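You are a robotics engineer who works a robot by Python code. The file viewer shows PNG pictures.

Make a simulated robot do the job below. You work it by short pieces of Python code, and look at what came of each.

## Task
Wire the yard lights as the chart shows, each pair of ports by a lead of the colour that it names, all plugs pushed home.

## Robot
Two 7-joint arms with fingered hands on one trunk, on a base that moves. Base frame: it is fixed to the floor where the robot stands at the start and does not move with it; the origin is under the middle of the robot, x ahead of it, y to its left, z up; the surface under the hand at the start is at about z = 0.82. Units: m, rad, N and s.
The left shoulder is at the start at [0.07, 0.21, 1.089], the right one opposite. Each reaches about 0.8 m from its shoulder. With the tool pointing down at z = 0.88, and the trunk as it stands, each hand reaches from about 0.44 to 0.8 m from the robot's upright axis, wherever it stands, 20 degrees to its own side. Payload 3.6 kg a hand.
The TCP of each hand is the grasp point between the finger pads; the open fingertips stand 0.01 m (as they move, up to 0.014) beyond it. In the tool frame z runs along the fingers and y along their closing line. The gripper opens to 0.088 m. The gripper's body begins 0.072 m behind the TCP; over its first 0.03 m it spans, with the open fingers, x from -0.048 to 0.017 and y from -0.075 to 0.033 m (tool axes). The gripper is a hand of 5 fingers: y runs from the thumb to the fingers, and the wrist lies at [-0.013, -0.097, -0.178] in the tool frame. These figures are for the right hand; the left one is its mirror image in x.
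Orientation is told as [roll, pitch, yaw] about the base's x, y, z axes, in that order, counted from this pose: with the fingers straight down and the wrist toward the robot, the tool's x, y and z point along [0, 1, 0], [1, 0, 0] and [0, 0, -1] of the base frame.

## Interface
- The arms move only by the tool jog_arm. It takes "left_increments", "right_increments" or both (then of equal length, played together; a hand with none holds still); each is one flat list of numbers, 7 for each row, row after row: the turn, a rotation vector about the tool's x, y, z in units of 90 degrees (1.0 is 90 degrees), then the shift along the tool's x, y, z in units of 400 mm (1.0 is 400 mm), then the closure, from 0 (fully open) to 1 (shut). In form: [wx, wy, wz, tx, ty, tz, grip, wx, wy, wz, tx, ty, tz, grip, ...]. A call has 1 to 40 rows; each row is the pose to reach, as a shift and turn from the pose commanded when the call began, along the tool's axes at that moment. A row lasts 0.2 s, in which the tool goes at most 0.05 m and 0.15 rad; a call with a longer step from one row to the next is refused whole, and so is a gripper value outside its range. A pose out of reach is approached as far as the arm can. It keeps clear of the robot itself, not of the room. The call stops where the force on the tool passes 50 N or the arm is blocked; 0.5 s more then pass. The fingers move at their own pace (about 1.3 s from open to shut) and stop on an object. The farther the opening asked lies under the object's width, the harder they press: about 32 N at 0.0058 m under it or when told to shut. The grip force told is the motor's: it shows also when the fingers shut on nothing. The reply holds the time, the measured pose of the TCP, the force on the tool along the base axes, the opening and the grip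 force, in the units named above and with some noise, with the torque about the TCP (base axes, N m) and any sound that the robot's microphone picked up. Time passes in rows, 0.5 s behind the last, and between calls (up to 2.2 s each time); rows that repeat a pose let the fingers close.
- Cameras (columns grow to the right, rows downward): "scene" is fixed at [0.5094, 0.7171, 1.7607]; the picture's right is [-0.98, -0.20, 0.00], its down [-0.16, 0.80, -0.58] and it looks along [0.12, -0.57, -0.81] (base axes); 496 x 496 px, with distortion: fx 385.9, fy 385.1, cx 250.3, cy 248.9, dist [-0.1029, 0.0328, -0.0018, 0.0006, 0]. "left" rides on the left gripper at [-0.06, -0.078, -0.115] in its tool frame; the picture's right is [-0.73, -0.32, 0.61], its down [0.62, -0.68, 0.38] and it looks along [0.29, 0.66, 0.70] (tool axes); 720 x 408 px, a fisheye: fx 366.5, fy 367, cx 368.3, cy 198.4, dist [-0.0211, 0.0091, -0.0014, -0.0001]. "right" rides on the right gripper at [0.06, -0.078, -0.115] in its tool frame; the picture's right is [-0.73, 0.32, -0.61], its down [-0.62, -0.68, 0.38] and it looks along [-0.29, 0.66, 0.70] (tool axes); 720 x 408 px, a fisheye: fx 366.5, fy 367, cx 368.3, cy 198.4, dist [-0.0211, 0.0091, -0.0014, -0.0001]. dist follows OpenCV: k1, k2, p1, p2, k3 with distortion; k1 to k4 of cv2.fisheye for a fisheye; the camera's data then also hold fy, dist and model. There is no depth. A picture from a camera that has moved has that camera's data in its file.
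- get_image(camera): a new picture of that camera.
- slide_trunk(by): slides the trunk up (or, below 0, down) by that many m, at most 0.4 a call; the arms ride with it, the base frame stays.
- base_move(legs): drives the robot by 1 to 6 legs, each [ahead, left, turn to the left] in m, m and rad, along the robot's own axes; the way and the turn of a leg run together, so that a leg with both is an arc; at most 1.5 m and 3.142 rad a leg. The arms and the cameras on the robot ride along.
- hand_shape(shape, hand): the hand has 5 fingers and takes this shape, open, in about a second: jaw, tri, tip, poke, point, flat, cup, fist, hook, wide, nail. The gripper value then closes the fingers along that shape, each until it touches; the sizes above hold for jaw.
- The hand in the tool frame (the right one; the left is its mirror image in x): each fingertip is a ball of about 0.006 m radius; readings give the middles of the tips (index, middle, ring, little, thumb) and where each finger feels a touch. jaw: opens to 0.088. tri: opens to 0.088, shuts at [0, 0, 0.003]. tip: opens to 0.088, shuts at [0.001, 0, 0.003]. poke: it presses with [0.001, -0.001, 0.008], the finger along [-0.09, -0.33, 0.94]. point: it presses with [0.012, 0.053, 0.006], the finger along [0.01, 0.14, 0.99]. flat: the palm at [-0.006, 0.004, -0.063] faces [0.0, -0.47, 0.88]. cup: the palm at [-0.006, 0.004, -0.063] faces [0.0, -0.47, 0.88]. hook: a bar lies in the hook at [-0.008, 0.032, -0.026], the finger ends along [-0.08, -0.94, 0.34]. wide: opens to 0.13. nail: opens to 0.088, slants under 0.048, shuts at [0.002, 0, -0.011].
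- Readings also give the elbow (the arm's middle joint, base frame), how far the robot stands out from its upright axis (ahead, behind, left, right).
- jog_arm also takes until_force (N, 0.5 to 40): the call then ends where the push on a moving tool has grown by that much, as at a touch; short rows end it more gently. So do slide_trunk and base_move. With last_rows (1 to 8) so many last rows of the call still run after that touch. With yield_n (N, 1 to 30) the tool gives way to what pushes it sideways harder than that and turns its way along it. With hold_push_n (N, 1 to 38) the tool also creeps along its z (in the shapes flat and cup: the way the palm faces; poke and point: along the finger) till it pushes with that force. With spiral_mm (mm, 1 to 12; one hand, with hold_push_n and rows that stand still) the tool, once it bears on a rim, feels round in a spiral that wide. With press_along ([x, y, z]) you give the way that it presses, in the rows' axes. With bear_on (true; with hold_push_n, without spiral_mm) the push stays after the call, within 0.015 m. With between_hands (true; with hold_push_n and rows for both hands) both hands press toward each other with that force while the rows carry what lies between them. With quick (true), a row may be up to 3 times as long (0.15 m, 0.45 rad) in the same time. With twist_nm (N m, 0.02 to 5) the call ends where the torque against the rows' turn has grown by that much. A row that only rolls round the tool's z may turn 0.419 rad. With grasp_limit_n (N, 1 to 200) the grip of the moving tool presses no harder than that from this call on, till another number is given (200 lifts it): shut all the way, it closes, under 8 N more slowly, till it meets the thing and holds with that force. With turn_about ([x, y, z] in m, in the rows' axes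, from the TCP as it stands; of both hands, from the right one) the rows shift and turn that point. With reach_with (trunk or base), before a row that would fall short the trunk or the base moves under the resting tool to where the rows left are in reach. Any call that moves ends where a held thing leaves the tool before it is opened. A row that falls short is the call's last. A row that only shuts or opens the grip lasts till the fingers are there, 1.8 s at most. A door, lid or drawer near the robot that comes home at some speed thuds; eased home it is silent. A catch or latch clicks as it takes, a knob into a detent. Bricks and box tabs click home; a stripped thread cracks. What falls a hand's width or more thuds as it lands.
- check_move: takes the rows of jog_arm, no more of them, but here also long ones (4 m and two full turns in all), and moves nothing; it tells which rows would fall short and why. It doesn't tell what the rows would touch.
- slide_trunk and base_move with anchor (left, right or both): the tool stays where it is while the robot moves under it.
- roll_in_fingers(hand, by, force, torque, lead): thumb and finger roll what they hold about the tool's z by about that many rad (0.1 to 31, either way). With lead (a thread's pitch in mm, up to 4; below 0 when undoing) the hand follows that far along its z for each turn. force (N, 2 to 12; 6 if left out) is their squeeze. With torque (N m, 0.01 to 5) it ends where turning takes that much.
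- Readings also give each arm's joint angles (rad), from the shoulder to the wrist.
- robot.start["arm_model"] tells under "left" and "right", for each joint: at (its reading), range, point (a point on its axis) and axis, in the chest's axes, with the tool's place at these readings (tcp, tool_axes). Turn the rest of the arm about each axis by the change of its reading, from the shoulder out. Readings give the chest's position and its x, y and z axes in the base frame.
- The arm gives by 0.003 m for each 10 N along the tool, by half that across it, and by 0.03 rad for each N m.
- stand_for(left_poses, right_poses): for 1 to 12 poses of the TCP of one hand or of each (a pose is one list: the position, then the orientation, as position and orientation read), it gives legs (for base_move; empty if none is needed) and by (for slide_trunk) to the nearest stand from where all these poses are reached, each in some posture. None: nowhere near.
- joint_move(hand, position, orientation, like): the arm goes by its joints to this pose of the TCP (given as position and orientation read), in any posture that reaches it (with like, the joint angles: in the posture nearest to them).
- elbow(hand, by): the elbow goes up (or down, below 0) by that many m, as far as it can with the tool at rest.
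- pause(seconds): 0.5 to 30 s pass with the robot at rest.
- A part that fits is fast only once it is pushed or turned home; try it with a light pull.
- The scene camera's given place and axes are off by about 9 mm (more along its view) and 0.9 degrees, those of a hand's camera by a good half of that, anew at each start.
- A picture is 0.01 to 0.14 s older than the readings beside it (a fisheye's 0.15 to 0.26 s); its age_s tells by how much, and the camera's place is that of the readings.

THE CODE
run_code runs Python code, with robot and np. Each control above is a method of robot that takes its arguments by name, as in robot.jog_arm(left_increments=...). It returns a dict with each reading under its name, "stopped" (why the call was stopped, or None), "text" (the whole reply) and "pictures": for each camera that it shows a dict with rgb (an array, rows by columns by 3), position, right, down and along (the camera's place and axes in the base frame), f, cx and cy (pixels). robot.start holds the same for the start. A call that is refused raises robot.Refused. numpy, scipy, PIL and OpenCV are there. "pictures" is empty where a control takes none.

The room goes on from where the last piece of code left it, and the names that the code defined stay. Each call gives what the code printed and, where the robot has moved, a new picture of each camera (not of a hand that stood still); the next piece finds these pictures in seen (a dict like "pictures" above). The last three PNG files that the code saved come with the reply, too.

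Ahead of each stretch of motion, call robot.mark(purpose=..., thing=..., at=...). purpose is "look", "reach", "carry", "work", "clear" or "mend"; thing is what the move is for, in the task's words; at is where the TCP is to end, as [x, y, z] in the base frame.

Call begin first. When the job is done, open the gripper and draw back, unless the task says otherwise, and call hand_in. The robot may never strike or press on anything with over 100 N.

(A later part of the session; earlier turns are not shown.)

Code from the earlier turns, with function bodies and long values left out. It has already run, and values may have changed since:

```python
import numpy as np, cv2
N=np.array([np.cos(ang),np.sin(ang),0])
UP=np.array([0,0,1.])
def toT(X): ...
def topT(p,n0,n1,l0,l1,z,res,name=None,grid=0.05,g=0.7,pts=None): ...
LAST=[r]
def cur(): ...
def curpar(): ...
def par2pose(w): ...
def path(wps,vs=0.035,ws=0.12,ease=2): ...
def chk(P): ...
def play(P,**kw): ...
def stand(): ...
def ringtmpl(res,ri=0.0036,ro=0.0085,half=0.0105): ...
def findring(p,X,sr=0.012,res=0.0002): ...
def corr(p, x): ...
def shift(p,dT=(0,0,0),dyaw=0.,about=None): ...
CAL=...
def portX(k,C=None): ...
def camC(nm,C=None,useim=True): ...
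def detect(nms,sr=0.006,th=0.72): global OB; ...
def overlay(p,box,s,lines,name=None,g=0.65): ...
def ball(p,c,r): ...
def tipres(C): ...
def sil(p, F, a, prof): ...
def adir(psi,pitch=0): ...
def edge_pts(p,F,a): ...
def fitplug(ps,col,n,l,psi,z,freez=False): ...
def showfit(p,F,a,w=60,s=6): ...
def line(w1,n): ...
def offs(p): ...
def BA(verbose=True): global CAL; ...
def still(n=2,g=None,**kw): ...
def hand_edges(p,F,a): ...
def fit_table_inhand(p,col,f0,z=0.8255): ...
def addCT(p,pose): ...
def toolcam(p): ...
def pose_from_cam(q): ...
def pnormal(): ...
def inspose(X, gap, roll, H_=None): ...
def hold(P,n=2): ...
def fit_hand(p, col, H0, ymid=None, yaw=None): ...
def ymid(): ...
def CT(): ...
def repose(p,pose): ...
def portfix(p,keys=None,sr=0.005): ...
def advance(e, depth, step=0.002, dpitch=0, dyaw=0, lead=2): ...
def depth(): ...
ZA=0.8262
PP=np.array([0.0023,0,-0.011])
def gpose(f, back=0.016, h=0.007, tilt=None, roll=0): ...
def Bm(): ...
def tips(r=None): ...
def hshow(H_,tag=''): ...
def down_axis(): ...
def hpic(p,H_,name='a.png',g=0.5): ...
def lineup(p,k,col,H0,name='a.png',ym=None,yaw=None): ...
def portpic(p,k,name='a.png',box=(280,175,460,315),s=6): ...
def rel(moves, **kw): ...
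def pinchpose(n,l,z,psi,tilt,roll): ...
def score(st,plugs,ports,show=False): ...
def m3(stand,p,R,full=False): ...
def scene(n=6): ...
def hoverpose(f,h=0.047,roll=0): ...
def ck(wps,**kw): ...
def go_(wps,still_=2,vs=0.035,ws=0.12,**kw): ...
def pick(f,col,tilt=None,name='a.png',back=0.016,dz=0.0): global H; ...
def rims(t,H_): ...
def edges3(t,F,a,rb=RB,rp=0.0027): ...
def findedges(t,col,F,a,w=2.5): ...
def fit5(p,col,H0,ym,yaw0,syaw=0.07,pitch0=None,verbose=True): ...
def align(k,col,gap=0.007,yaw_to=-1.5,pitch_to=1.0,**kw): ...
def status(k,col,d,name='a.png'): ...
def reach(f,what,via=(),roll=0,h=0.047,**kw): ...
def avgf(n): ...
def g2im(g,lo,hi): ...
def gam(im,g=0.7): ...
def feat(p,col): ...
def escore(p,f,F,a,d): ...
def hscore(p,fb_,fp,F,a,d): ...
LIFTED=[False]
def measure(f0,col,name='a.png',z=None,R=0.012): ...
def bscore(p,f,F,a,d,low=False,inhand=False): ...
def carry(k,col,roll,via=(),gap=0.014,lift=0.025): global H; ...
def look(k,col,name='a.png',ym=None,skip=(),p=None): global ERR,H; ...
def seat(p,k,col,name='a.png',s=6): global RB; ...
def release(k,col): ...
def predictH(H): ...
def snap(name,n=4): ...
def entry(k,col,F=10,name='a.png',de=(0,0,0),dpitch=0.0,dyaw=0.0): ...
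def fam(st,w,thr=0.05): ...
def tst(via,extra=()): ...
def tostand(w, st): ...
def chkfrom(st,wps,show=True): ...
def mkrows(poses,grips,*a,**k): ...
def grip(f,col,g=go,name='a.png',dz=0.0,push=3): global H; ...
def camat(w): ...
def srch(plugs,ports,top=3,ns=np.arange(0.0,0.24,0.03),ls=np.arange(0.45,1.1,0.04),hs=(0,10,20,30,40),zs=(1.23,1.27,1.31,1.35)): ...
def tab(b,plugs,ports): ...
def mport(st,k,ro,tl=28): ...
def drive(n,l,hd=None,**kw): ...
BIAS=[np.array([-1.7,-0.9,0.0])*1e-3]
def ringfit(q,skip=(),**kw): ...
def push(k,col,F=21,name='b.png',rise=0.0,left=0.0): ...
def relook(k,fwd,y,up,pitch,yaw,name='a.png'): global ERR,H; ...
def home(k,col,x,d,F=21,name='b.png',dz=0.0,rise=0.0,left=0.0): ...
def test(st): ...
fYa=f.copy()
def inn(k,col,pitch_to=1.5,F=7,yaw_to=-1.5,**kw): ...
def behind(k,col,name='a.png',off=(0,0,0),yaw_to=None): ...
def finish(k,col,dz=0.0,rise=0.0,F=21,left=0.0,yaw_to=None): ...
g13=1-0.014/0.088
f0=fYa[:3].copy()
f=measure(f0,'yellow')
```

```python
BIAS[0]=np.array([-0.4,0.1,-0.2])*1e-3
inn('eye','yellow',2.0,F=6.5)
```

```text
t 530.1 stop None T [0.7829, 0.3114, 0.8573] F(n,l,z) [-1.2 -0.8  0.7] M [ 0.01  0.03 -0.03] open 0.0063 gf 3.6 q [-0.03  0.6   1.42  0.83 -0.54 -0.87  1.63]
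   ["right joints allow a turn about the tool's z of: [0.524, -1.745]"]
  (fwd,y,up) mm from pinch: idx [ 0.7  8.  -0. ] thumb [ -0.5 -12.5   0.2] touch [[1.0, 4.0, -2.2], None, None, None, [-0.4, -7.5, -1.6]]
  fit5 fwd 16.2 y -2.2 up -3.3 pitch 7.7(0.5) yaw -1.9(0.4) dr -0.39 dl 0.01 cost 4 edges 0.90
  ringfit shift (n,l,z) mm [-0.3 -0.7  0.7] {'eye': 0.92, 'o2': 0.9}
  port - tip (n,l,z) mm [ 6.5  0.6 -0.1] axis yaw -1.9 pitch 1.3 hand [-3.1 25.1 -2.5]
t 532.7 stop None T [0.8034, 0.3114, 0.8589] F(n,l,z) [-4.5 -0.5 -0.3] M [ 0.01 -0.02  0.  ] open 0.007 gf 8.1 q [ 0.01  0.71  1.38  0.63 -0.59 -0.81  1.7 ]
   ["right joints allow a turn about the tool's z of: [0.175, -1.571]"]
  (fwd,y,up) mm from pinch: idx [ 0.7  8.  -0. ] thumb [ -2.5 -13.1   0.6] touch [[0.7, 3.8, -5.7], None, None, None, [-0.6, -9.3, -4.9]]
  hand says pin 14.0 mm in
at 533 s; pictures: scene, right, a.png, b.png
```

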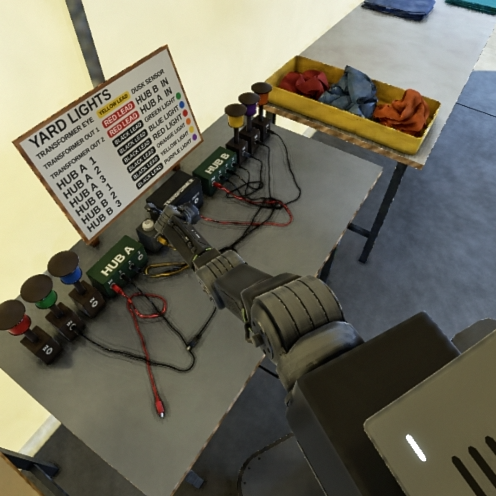

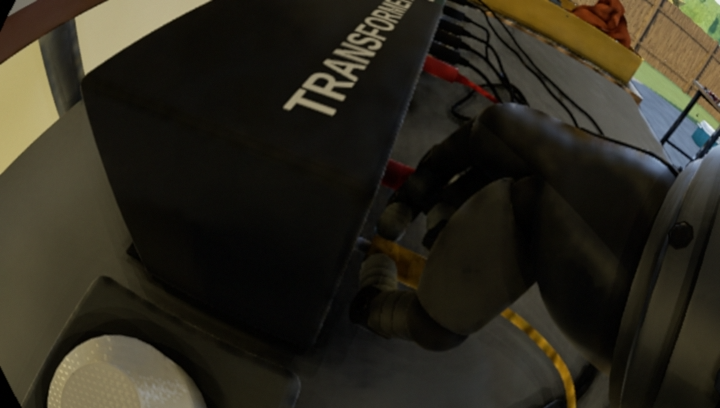

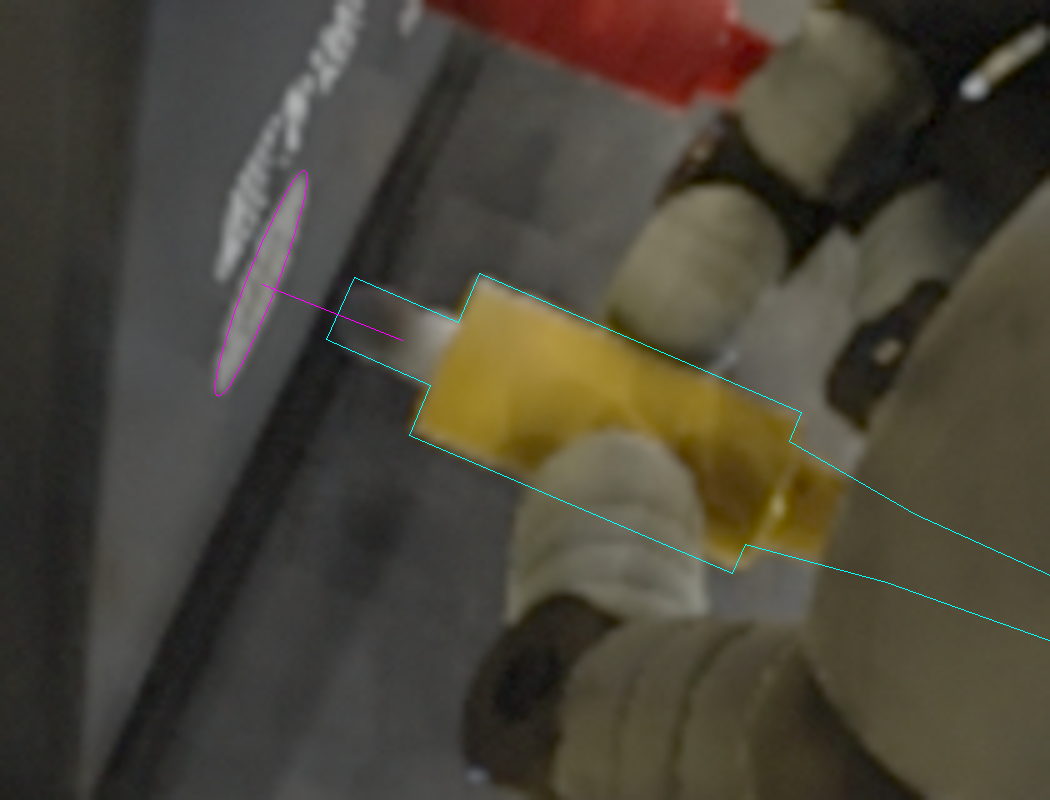

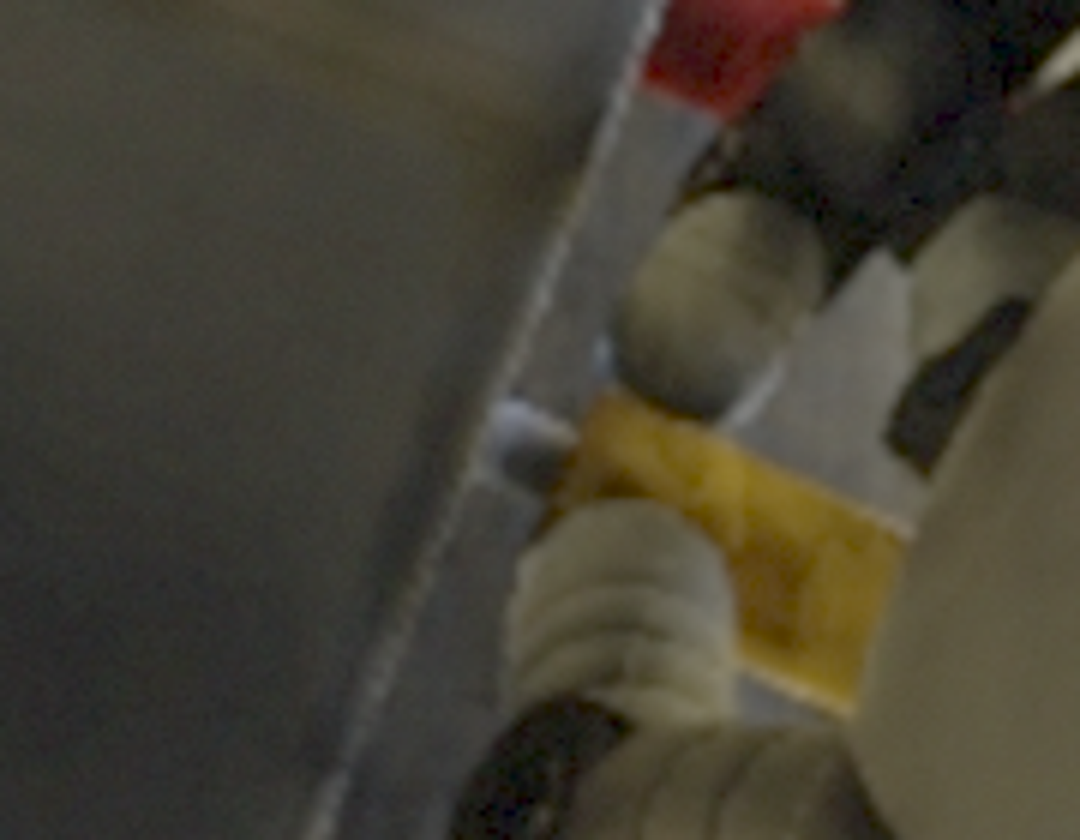

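```python
x,d=behind('eye','yellow',off=np.array([0,0,0.0015])-BIAS[0])
```

```text
t 534.3 stop None T [0.7748, 0.3122, 0.8552] F(n,l,z) [-0.3  0.2  0. ] M [-0.01  0.02  0.01] open 0.023 gf 0.0 q [-0.04  0.56  1.43  0.88 -0.53 -0.88  1.61]
   ["right joints allow a turn about the tool's z of: [0.524, -1.92]"]
  ringfit shift (n,l,z) mm [-0.4 -0.7  1. ] {'o2': 0.95}
  seat eye gap 5.6 mm, off 1.0 mm, angle -4.0 deg, score 0.55
  pinch - port (n,l,z) mm [-39.8  -1.    1.1]
at 534 s; pictures: scene, right, a.png
```

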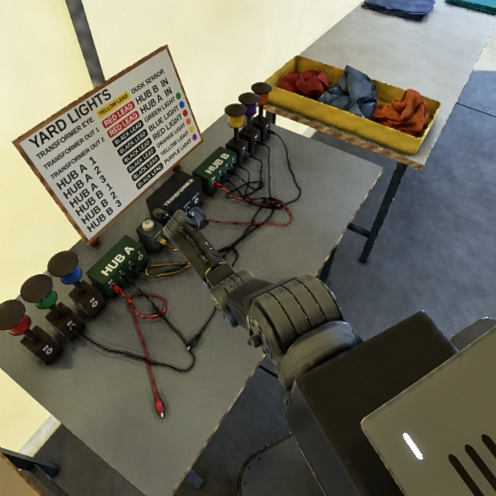

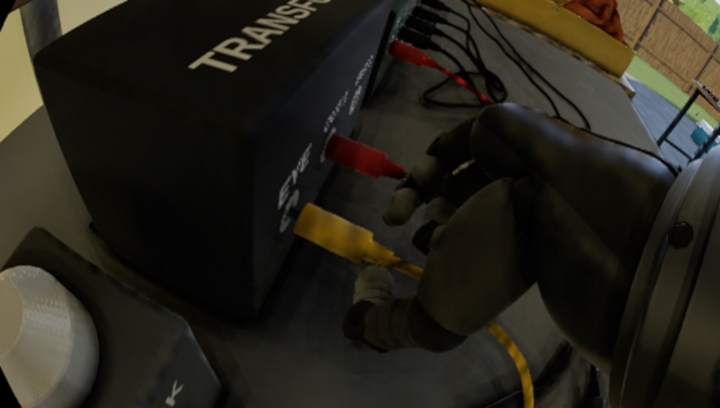

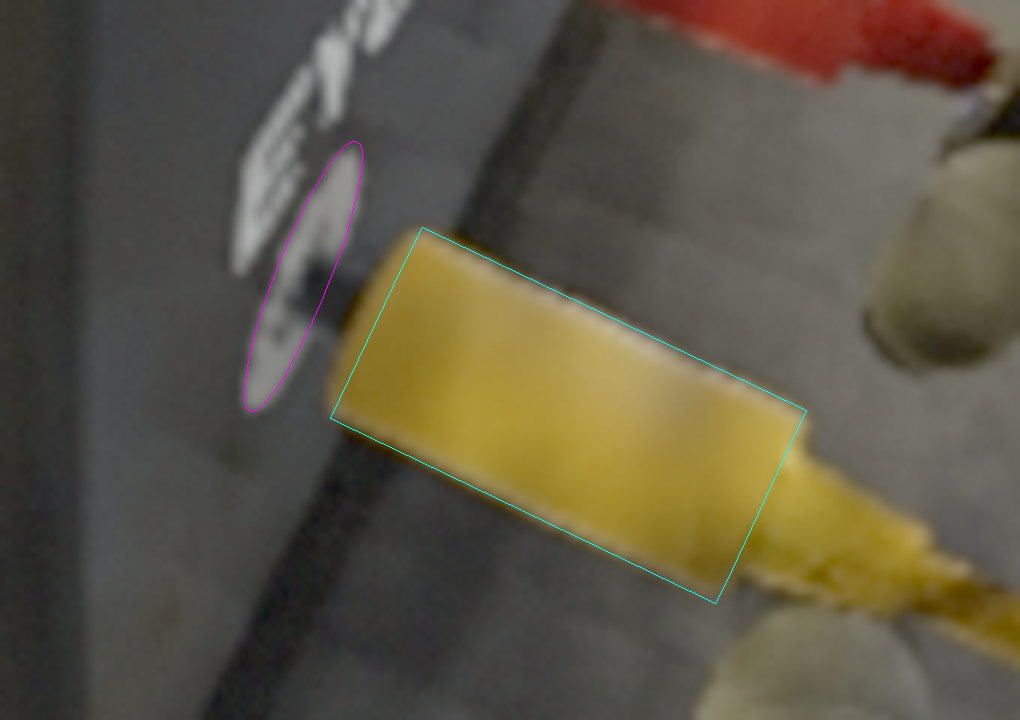

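```python
def home(k,col,x,d,F=22,name='b.png',dz=0.0,rise=0.0,left=0.0):
    if not 1.5<x[0]<6.8: raise RuntimeError('odd gap')
    c=np.array([-0.0345-x[0]*1e-3,-0.0012,-0.0014+dz])-d;c=np.clip(c,-0.004,0.004)
    r=rel([(c[0],c[1],c[2],1.0)]*3,grasp_limit_n=11);tips()
    t=r.get('right_touch');u=[(Bm()@(v-PP))[2] for v in (t or []) if v is not None]
    if len(u) and (np.mean(u)>-0.0012 or np.mean(u)<-0.0055): print('  grip on the neck looks off',np.round(np.array(u)*1e3,1));seat(snap('last',6),k,col,name);return False
    if len(u): rise+=float(np.clip((np.mean(u)+0.0035)/5,-0.0003,0.0005))
    return push(k,col,F,name,rise,left)
if home('eye','yellow',x,d,F=24,dz=0.0022,rise=0.0004,left=0.0001): release('eye','yellow')
```

```text
t 536.5 stop None T [0.7735, 0.3107, 0.8552] F(n,l,z) [ 0.4  0.1 -0.6] M [ 0.    0.   -0.01] open 0.002 gf 8.7 q [-0.04  0.56  1.43  0.88 -0.53 -0.88  1.61]
   ["right joints allow a turn about the tool's z of: [0.524, -1.92]"]
  (fwd,y,up) mm from pinch: idx [0.7 4.  0.4] thumb [ -0.7 -10.7   0.8] touch [[2.5, 1.0, -0.9], None, None, None, [1.0, -5.9, -1.1]]
  grip on the neck looks off [-0.9 -1.1]
  ringfit shift (n,l,z) mm [ 0.1  0.2 -0.3] {'o2': 0.95}
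  seat eye gap 5.8 mm, off 0.9 mm, angle -1.2 deg, score 0.48
  pinch - port (n,l,z) mm [-40.6  -1.5  -0.2]
at 537 s; pictures: scene, right, b.png
```

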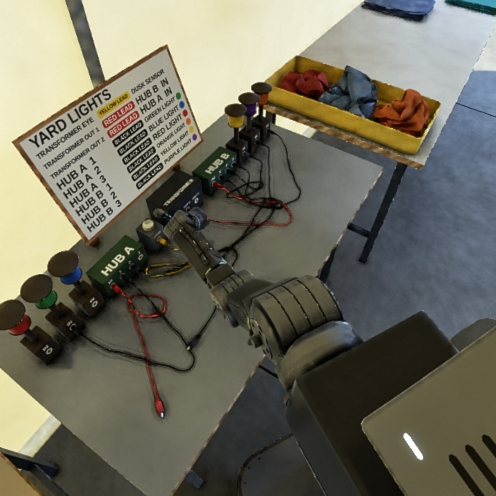

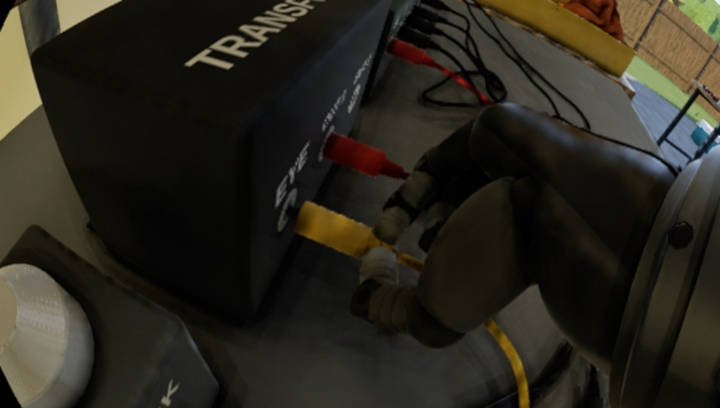

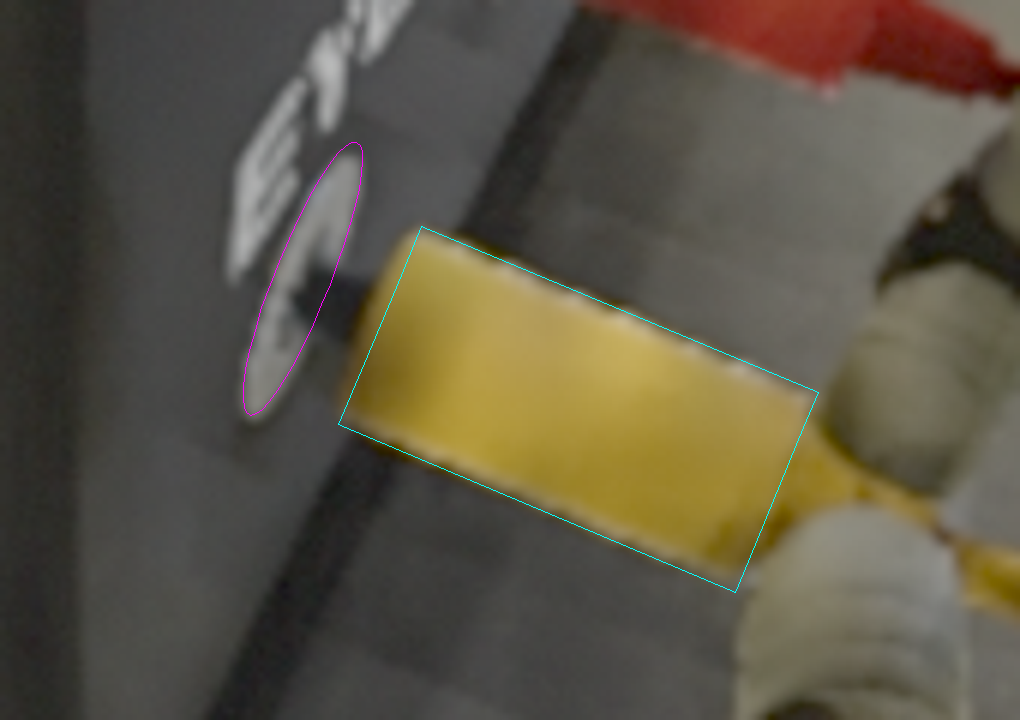

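```python
import inspect
print(stand(), curpar())
print(tips())
```

```text
(np.float64(0.060960194406828), np.float64(0.688367238251416), np.float64(59.27358071473899), np.float64(1.3205)) [ 0.774  0.311  0.855 -3.076 25.153 -2.521  1.   ]
  (fwd,y,up) mm from pinch: idx [0.7 4.  0.4] thumb [ -0.7 -10.7   0.8] touch [[2.5, 1.0, -0.9], None, None, None, [1.0, -5.9, -1.1]]
None
at 537 s; pictures: none, as the robot has not moved
```

```python
x,d=seat(snap('last',6),'eye','yellow','a.png');print(x,d)
print(LAST[0]['text'][:1500])
```

```text
ringfit shift (n,l,z) mm [ 0.1  0.2 -0.3] {'o2': 0.95}
  seat eye gap 5.9 mm, off 0.9 mm, angle -1.2 deg, score 0.48
  pinch - port (n,l,z) mm [-40.6  -1.5  -0.2]
[ 5.859  0.938 -0.429] [-0.041 -0.002 -0.   ]
t: 536.5
left_position: [0.4908, 1.1568, 1.4324]
left_orientation: [0.0, 0.001, 0.671]
left_wrist_force: [0.4, -0.1, -0.5]
left_mean force: [0.22, 0.27, -0.22]
left_moment: [0.0, -0.02, 0.0]
left_opening: 0.0879
left_grip_force: 0.1
left_shape: jaw
left_fingertips: [[-0.0046, 0.0488, 0.002], [0.0086, 0.0497, 0.0037], [0.023, 0.0501, 0.0007], [0.0361, 0.0478, -0.0156], [-0.0004, -0.0506, -0.0001]]
left_joint angles: [-0.148, 2.283, 0.602, 1.696, 2.032, -1.222, 0.515]
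left_elbow: [0.1344, 1.0407, 1.5276]
right_position: [0.8335, 0.0129, 0.8552]
right_orientation: [0.439, -0.044, -1.991]
right_wrist_force: [0.4, 0.0, -0.6]
right_mean force: [-0.58, 0.29, -0.27]
right_moment: [0.0, 0.0, -0.01]
right_opening: 0.002
right_grip_force: 8.7
right_shape: nail
right_fingertips: [[0.0031, 0.004, -0.011], [-0.0067, -0.0032, -0.048], [-0.0212, -0.0055, -0.0537], [-0.03, -0.0066, -0.0582], [0.0021, -0.0107, -0.012]]
right_touch: [[0.004, 0.001, -0.009], -, -, -, [0.0026, -0.0059, -0.0096]]
right_joint angles: [-0.038, 0.56, 1.428, 0.883, -0.531, -0.88, 1.613]
right_elbow: [0.5995, 0.3501, 1.0762]
right joints allow a turn about the tool's z of: [0.524, -1.92]
trunk travel left (down, up): [-0.856, 0.084]
robot x, y, heading: [0.3022, 0.6204, 0.668]
stands out: [0.544, 0.267, 0.509, 0.823]
chest position: [0.3036, 0.6208, 1.3205]
chest axes: [[0.7856, 0.6187, -0.001], [-0.6187, 0.7857, 0.0006], [0.0012, 0.0001, 1.0]]
at 537 s; pictures: a.png
```

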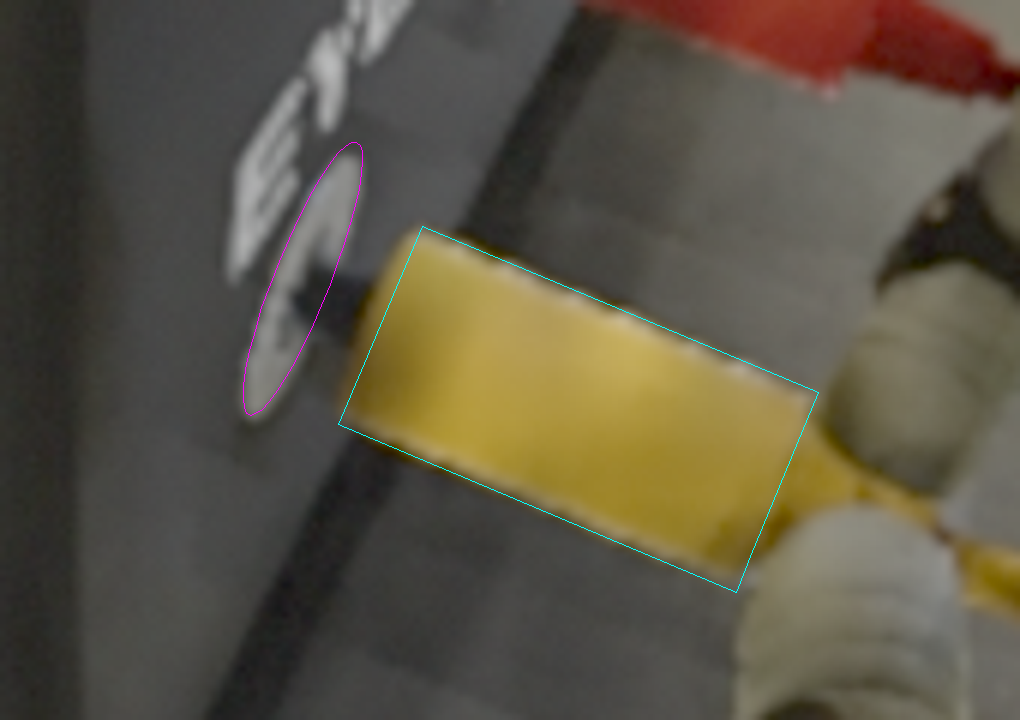

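```python
robot.mark(purpose='work',thing='yellow lead plug, push home in EYE',at=(cur()[0]+0.006*N).tolist())
r=rel([(0,0,0,g13),(0,0,0.0022,g13),(0,0,0.0022,g13),(0,0,0.0022,1.0),(0,0,0.0022,1.0),(0,0,0.0022,1.0)],grasp_limit_n=11);tips()
t=r.get('right_touch');u=[(Bm()@(v-PP))[2] for v in (t or []) if v is not None];print(u)
if len(u) and -0.0055<np.mean(u)<-0.0018:
    ok=push('eye','yellow',F=23,rise=0.0003+float(np.clip((np.mean(u)+0.0035)/5,-0.0003,0.0005)),left=0.0002)
    if ok: release('eye','yellow')
else:
    seat(snap('last',6),'eye','yellow','a.png')
```

```text
t 540.0 stop stopped in row 6 (right hand): the held thing left the tool; the commanded pose is now the measured one T [0.7729, 0.3113, 0.8577] F(n,l,z) [0.7 0.5 0.8] M [ 0.   -0.04  0.  ] open 0.0 gf 11.3 q [-0.04  0.55  1.43  0.9  -0.52 -0.89  1.6 ]
   ["right joints allow a turn about the tool's z of: [0.698, -1.92]", 'stopped in row 6 (right hand): the held thing left the tool; the commanded pose is now the measured one']
  (fwd,y,up) mm from pinch: idx [0.7 2.4 1.6] thumb [-2.  -6.2  0.2] touch None
[]
  ringfit shift (n,l,z) mm [ 0.6  0.2 -0.2] {'o2': 0.95}
  seat eye gap 6.3 mm, off 1.0 mm, angle -4.3 deg, score 0.45
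  pinch - port (n,l,z) mm [-40.7  -0.9   2.5]
at 540 s; pictures: scene, a.png
```

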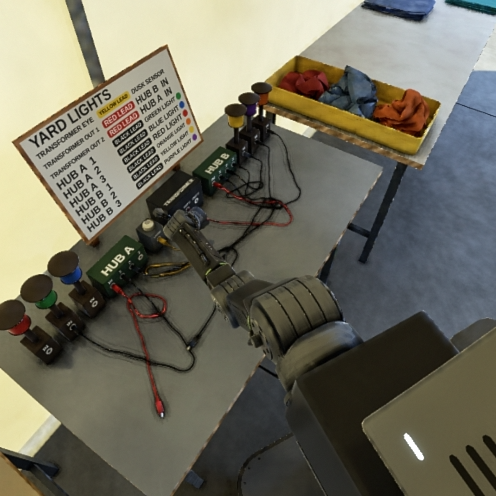

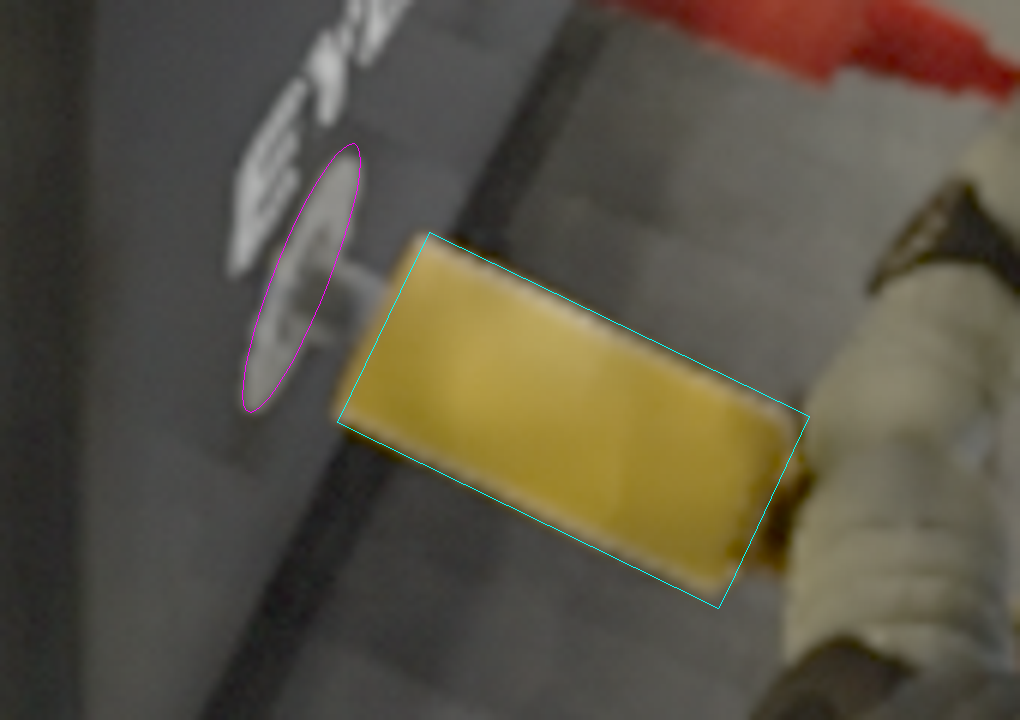

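```python
robot.mark(purpose='mend',thing='yellow lead plug in EYE, grip the neck and lift it into line',at=(cur()[0]).tolist())
r=rel([(0,0,0,g13),(-0.0005,-0.0004,-0.0022,g13),(-0.0005,-0.0004,-0.0022,g13),(-0.0005,-0.0004,-0.0022,g13)]+[(-0.0005,-0.0004,-0.0022,1.0)]*3,grasp_limit_n=11);tips()
x,d=seat(snap('last',6),'eye','yellow','a.png')
```

```text
t 543.0 stop None T [0.7721, 0.3111, 0.856] F(n,l,z) [-1.  -0.7  0.4] M [0.02 0.02 0.03] open 0.0005 gf 11.0 q [-0.04  0.55  1.43  0.89 -0.53 -0.88  1.61]
   ["right joints allow a turn about the tool's z of: [0.698, -1.92]"]
  (fwd,y,up) mm from pinch: idx [ 1.2  4.9 -1.3] thumb [ -0.5 -10.3  -0.4] touch [[0.5, 0.9, -6.8], None, None, None, [1.5, -6.5, -6.8]]
  ringfit shift (n,l,z) mm [ 0.4  0.3 -0.3] {'o2': 0.97}
  seat eye gap 6.3 mm, off 1.3 mm, angle -4.0 deg, score 0.41
  pinch - port (n,l,z) mm [-41.6  -1.1   0.6]
at 543 s; pictures: scene, a.png
```

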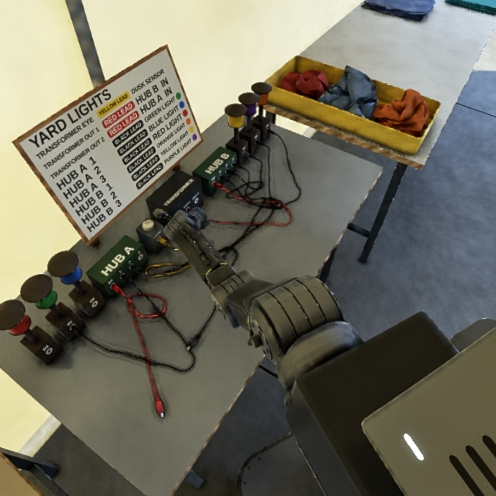

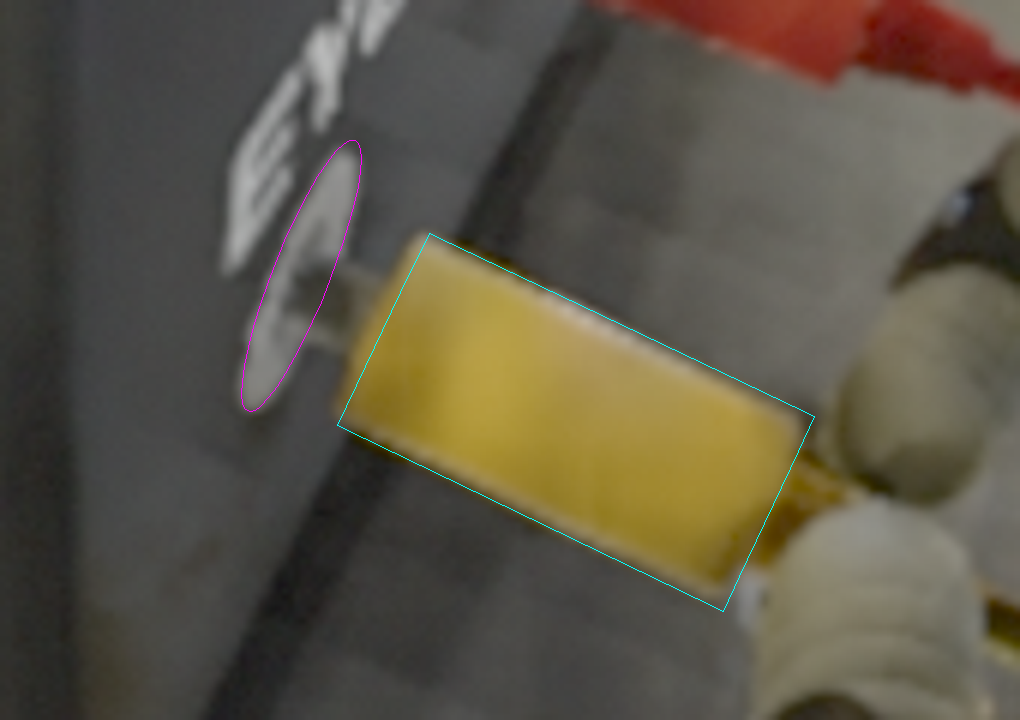

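```python
r=rel([(0,0,0,g13),(0,0,-0.004,g13),(0,0,-0.0045,g13),(0,0,-0.0045,g13)]+[(0,0,-0.0045,1.0)]*3,grasp_limit_n=11);tips()
t=r.get('right_touch');u=[(Bm()@(v-PP))[2] for v in (t or []) if v is not None];print(u)
if len(u) and np.mean(u)>-0.0045:
    p0,R0_=cur();dz=toT(p0+R0_@PP-portX('eye'))[2]
    up=float(np.clip(-(dz+np.mean(u)*1.3)-0.001,0,0.007));print('lift',up)
    r=rel([(0.0003,0,up/2,1.0),(0.0006,0,up,1.0),(0.0006,0,up,1.0)]);tips()
x,d=seat(snap('last',6),'eye','yellow','a.png')
```

```text
t 546.3 stop None T [0.7727, 0.3103, 0.8523] F(n,l,z) [-0.5 -0.2 -0.1] M [-0.05  0.01  0.  ] open 0.0017 gf 10.7 q [-0.04  0.56  1.43  0.87 -0.54 -0.87  1.62]
   ["right joints allow a turn about the tool's z of: [0.524, -1.745]"]
  (fwd,y,up) mm from pinch: idx [-0.3  3.6  0.5] thumb [ -0.7 -10.3   1.1] touch [[1.3, 0.8, -0.8], None, None, None, [-0.6, -6.5, -0.1]]
[np.float64(-0.0007758330249197696), np.float64(-0.00012679491924311178)]
lift 0.002163073623843159
t 547.0 stop None T [0.7724, 0.3112, 0.8525] F(n,l,z) [-2.1 -0.9  0.3] M [-0.    0.01  0.  ] open 0.0016 gf 11.1 q [-0.04  0.56  1.43  0.87 -0.54 -0.87  1.62]
   ["right joints allow a turn about the tool's z of: [0.524, -1.92]"]
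  (fwd,y,up) mm from pinch: idx [-0.3  3.6  0.5] thumb [ -0.7 -10.3   1.1] touch [[1.4, 0.4, -1.3], None, None, None, [-0.0, -5.7, -0.1]]
  ringfit shift (n,l,z) mm [ 0.6  0.5 -0.6] {'o2': 0.95}
  seat eye gap 6.1 mm, off 1.1 mm, angle -3.8 deg, score 0.45
  pinch - port (n,l,z) mm [-41.2  -0.9  -3.1]
at 547 s; pictures: scene, right, a.png
```

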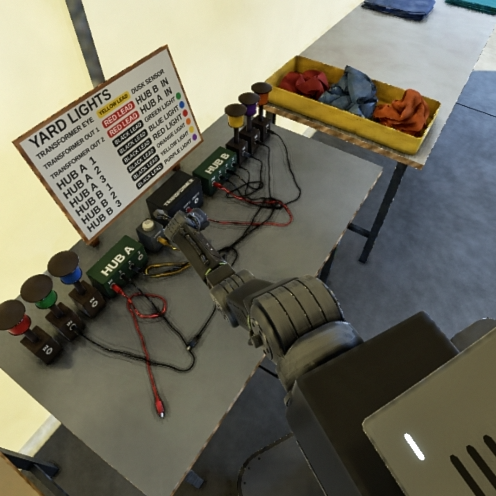

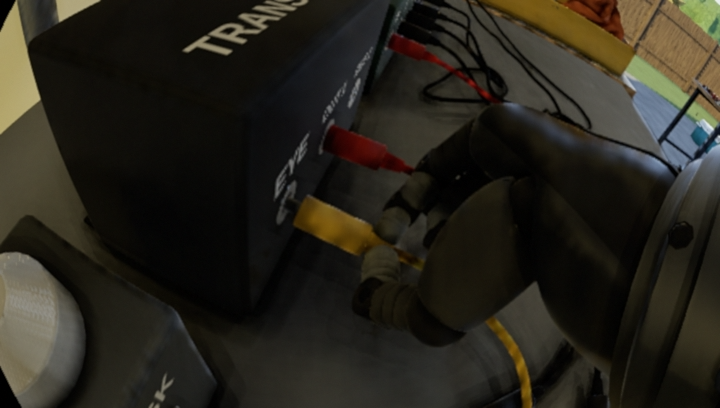

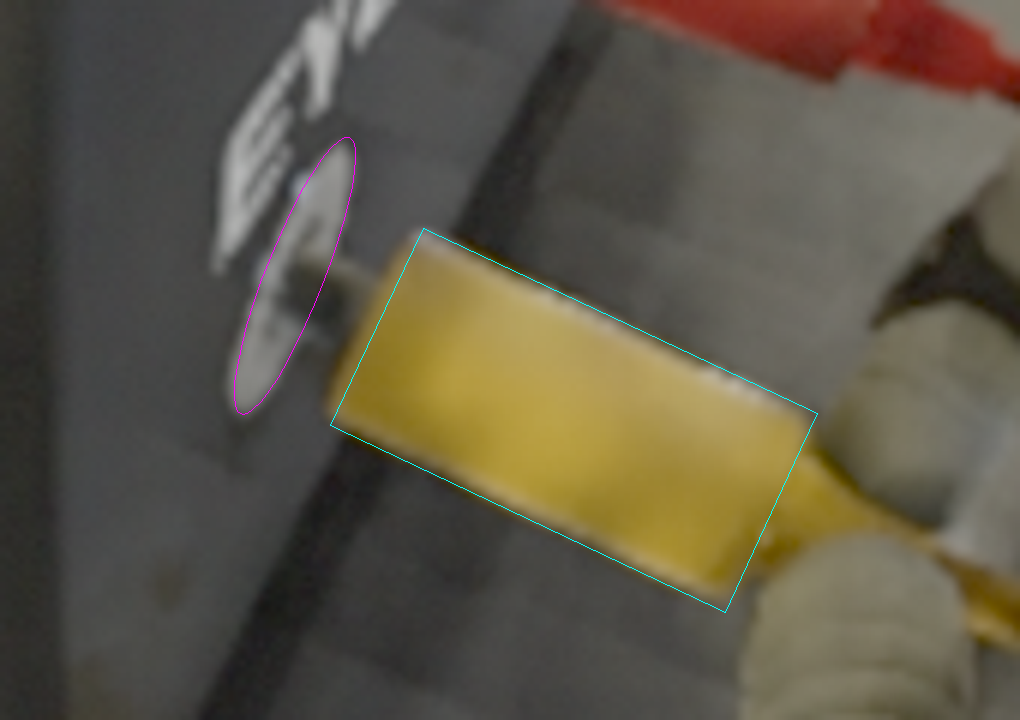

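```python
robot.mark(purpose='work',thing='yellow lead plug, push home in EYE',at=(cur()[0]+0.006*N+0.004*UP).tolist())
r=rel([(0.0,0,0.002,1.0),(0.0,0,0.004,1.0),(0.0,0,0.004,1.0)]);tips()
x,d=seat(snap('last',6),'eye','yellow','a.png')
```

```text
t 547.9 stop None T [0.773, 0.3111, 0.8572] F(n,l,z) [-0.2  0.2 -0.4] M [ 0.01  0.04 -0.04] open 0.0005 gf 11.1 q [-0.04  0.55  1.43  0.9  -0.52 -0.89  1.6 ]
   ["right joints allow a turn about the tool's z of: [0.698, -1.92]"]
  (fwd,y,up) mm from pinch: idx [ 0.9  4.3 -0.2] thumb [ -0.7 -10.3   1.1] touch [[2.8, 1.3, -0.9], None, None, None, [1.4, -5.1, -0.7]]
  ringfit shift (n,l,z) mm [-0.5  0.8 -1.3] {'o2': 0.96}
  seat eye gap 6.1 mm, off 0.8 mm, angle -1.1 deg, score 0.48
  pinch - port (n,l,z) mm [-41.7  -0.6   0.8]
at 548 s; pictures: scene, right, a.png
```

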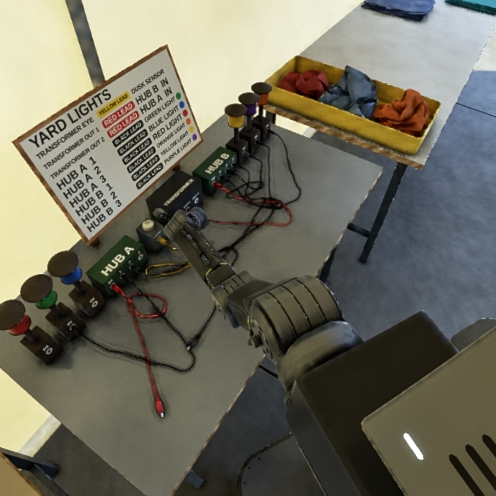

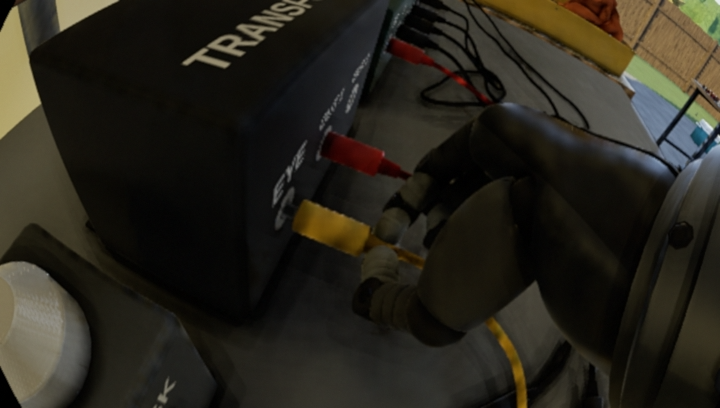

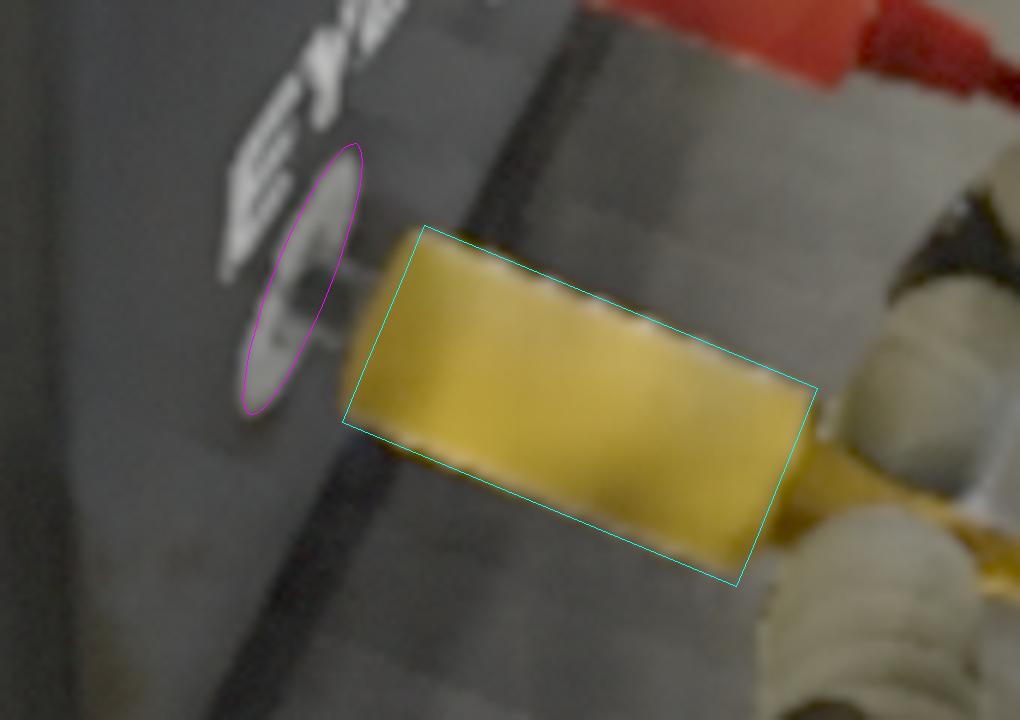

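```python
ok=push('eye','yellow',F=23,rise=0.0007,left=0.0001)
if ok: release('eye','yellow')
```

```text
t 549.7 stop stopped in row 7 (right hand): the force on the tool changed by as much as was asked; the commanded pose now lies on the row's line, as far along as the tool got T [0.7777, 0.3116, 0.8581] F(n,l,z) [-7.1 -0.4 -0.8] M [ 0.01 -0.05  0.02] open 0.0009 gf 11.0 q [-0.03  0.57  1.43  0.87 -0.53 -0.88  1.61]
   ["right joints allow a turn about the tool's z of: [0.524, -1.92]", "stopped in row 7 (right hand): the force on the tool changed by as much as was asked; the commanded pose now lies on the row's line, as far along as the tool got"]
  (fwd,y,up) mm from pinch: idx [ 0.6  4.5 -1. ] thumb [-2.3 -8.7  0.3] touch [[3.4, 2.2, -2.5], None, None, None, [1.8, -5.0, -1.4]]
  snap heard: False
  ringfit shift (n,l,z) mm [-1.  -1.   1.2] {'o2': 0.94}
  seat eye gap 3.2 mm, off 0.1 mm, angle 3.4 deg, score 0.46
  pinch - port (n,l,z) mm [-37.5  -1.8   4.3]
at 550 s; pictures: scene, right, b.png
```

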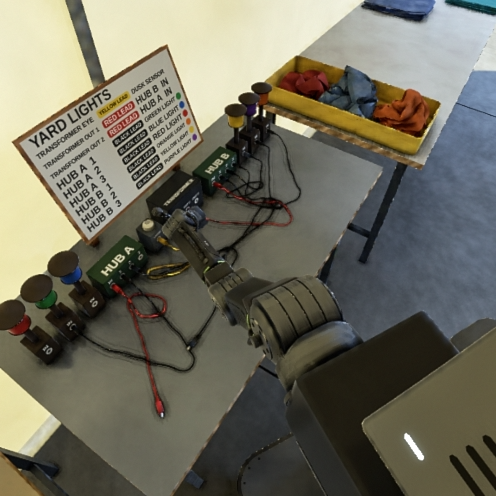

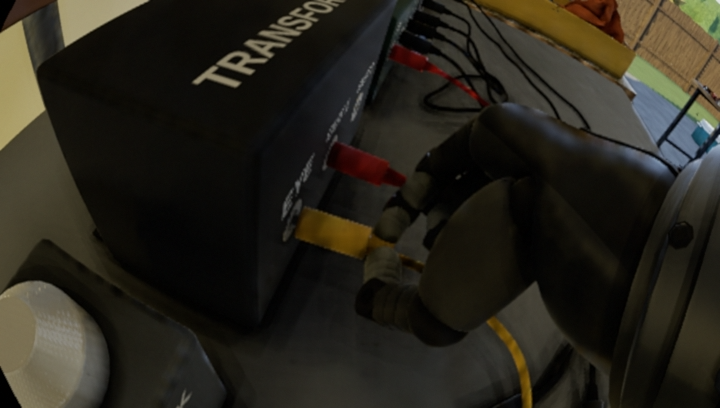

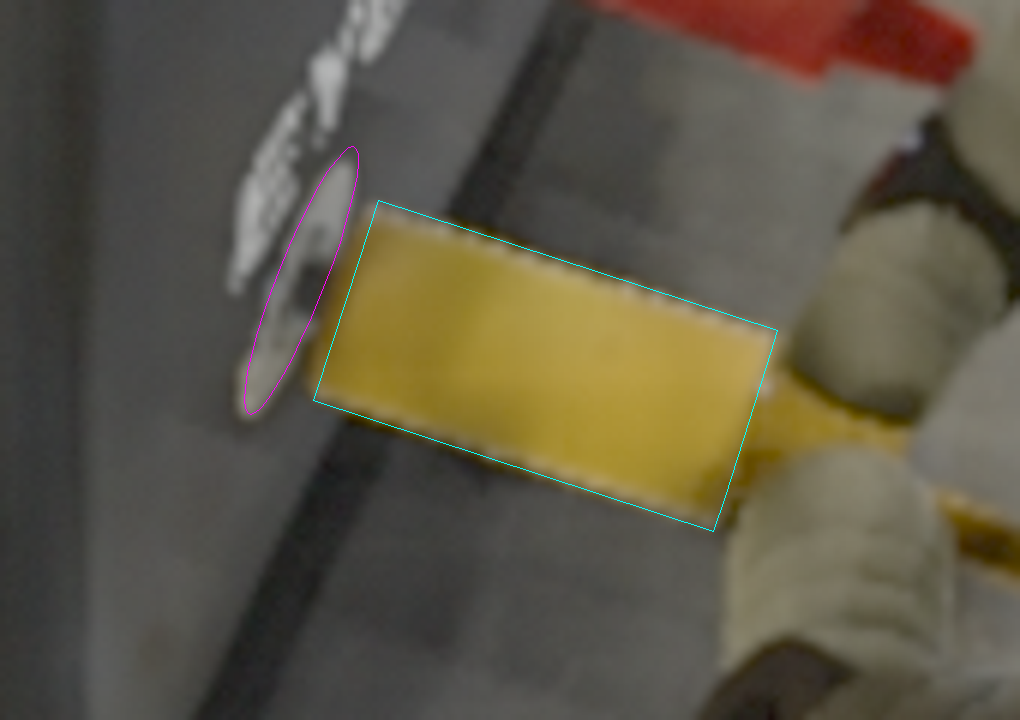

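```python
ok=push('eye','yellow',F=19,rise=0.0,left=0.0001)
if ok: release('eye','yellow')
```

```text
t 551.5 stop stopped in row 6 (right hand): the force on the tool changed by as much as was asked; the commanded pose now lies on the row's line, as far along as the tool got T [0.7801, 0.3106, 0.8559] F(n,l,z) [-10.4  -1.5  -0.7] M [ 0.01 -0.06  0.  ] open 0.0013 gf 11.3 q [-0.02  0.6   1.42  0.82 -0.55 -0.87  1.64]
   ["right joints allow a turn about the tool's z of: [0.524, -1.745]", 'heard: snap', "stopped in row 6 (right hand): the force on the tool changed by as much as was asked; the commanded pose now lies on the row's line, as far along as the tool got"]
  (fwd,y,up) mm from pinch: idx [ 0.6  4.5 -1. ] thumb [-2.3 -8.7  0.3] touch [[4.0, 1.2, -1.9], None, None, None, [2.1, -4.8, -1.1]]
  snap heard: True
t 552.3 stop None T [0.7777, 0.3106, 0.8548] F(n,l,z) [3.7 0.  0.6] M [0.   0.05 0.02] open 0.0005 gf 11.2 q [-0.03  0.58  1.43  0.85 -0.54 -0.88  1.62]
   ["right joints allow a turn about the tool's z of: [0.524, -1.92]"]
  ringfit shift (n,l,z) mm [ 0.7 -0.1  0.4] {'o2': 0.85}
  seat eye gap -0.0 mm, off -0.5 mm, angle -1.7 deg, score 0.37
  pinch - port (n,l,z) mm [-35.6  -2.    0.1]
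t 554.1 stop None T [0.7654, 0.3131, 0.8874] F(n,l,z) [ 0.3  1.1 -0.4] M [0.01 0.   0.03] open 0.0262 gf 0.1 q [-0.05  0.5   1.45  1.09 -0.48 -1.01  1.51]
   ["right joints allow a turn about the tool's z of: [0.873, -2.269]"]
at 554 s; pictures: scene, right, c.png
```

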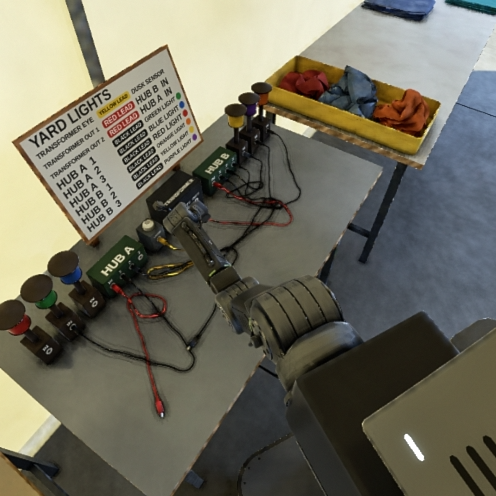

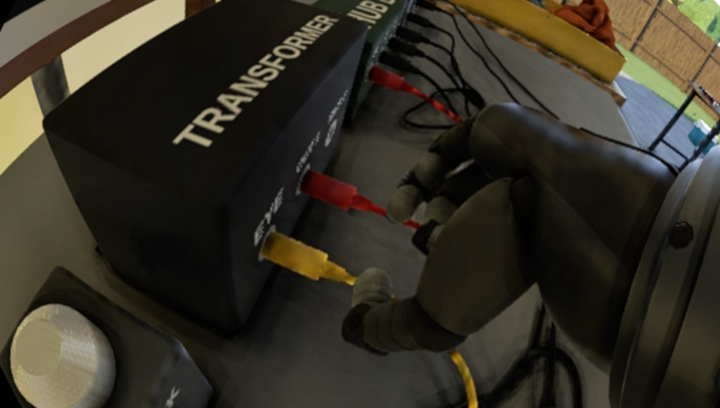

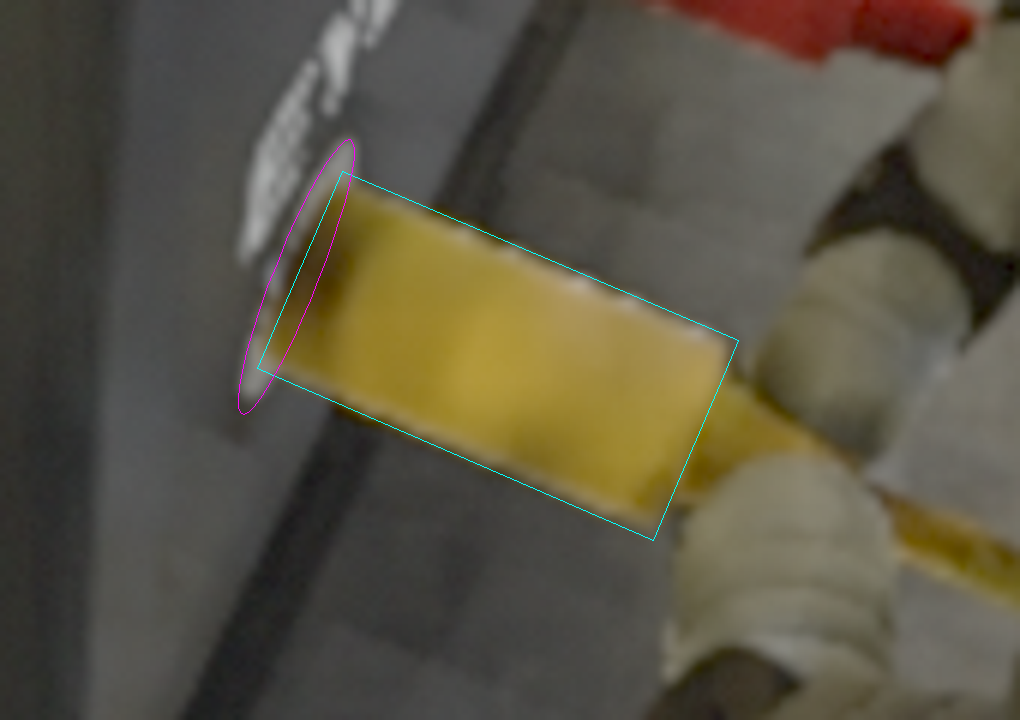

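```python
sc=scene(8)
topT(sc,0.36,0.9,-0.3,0.94,ZA-0.003,0.001,'a.png')
hp=corr(snap('last',4),CAL['mount']['R'])
topT(hp,0.5,0.85,0.0,0.55,ZA-0.003,0.0005,'b.png')
```

```text
at 554 s; pictures: a.png, b.png
```

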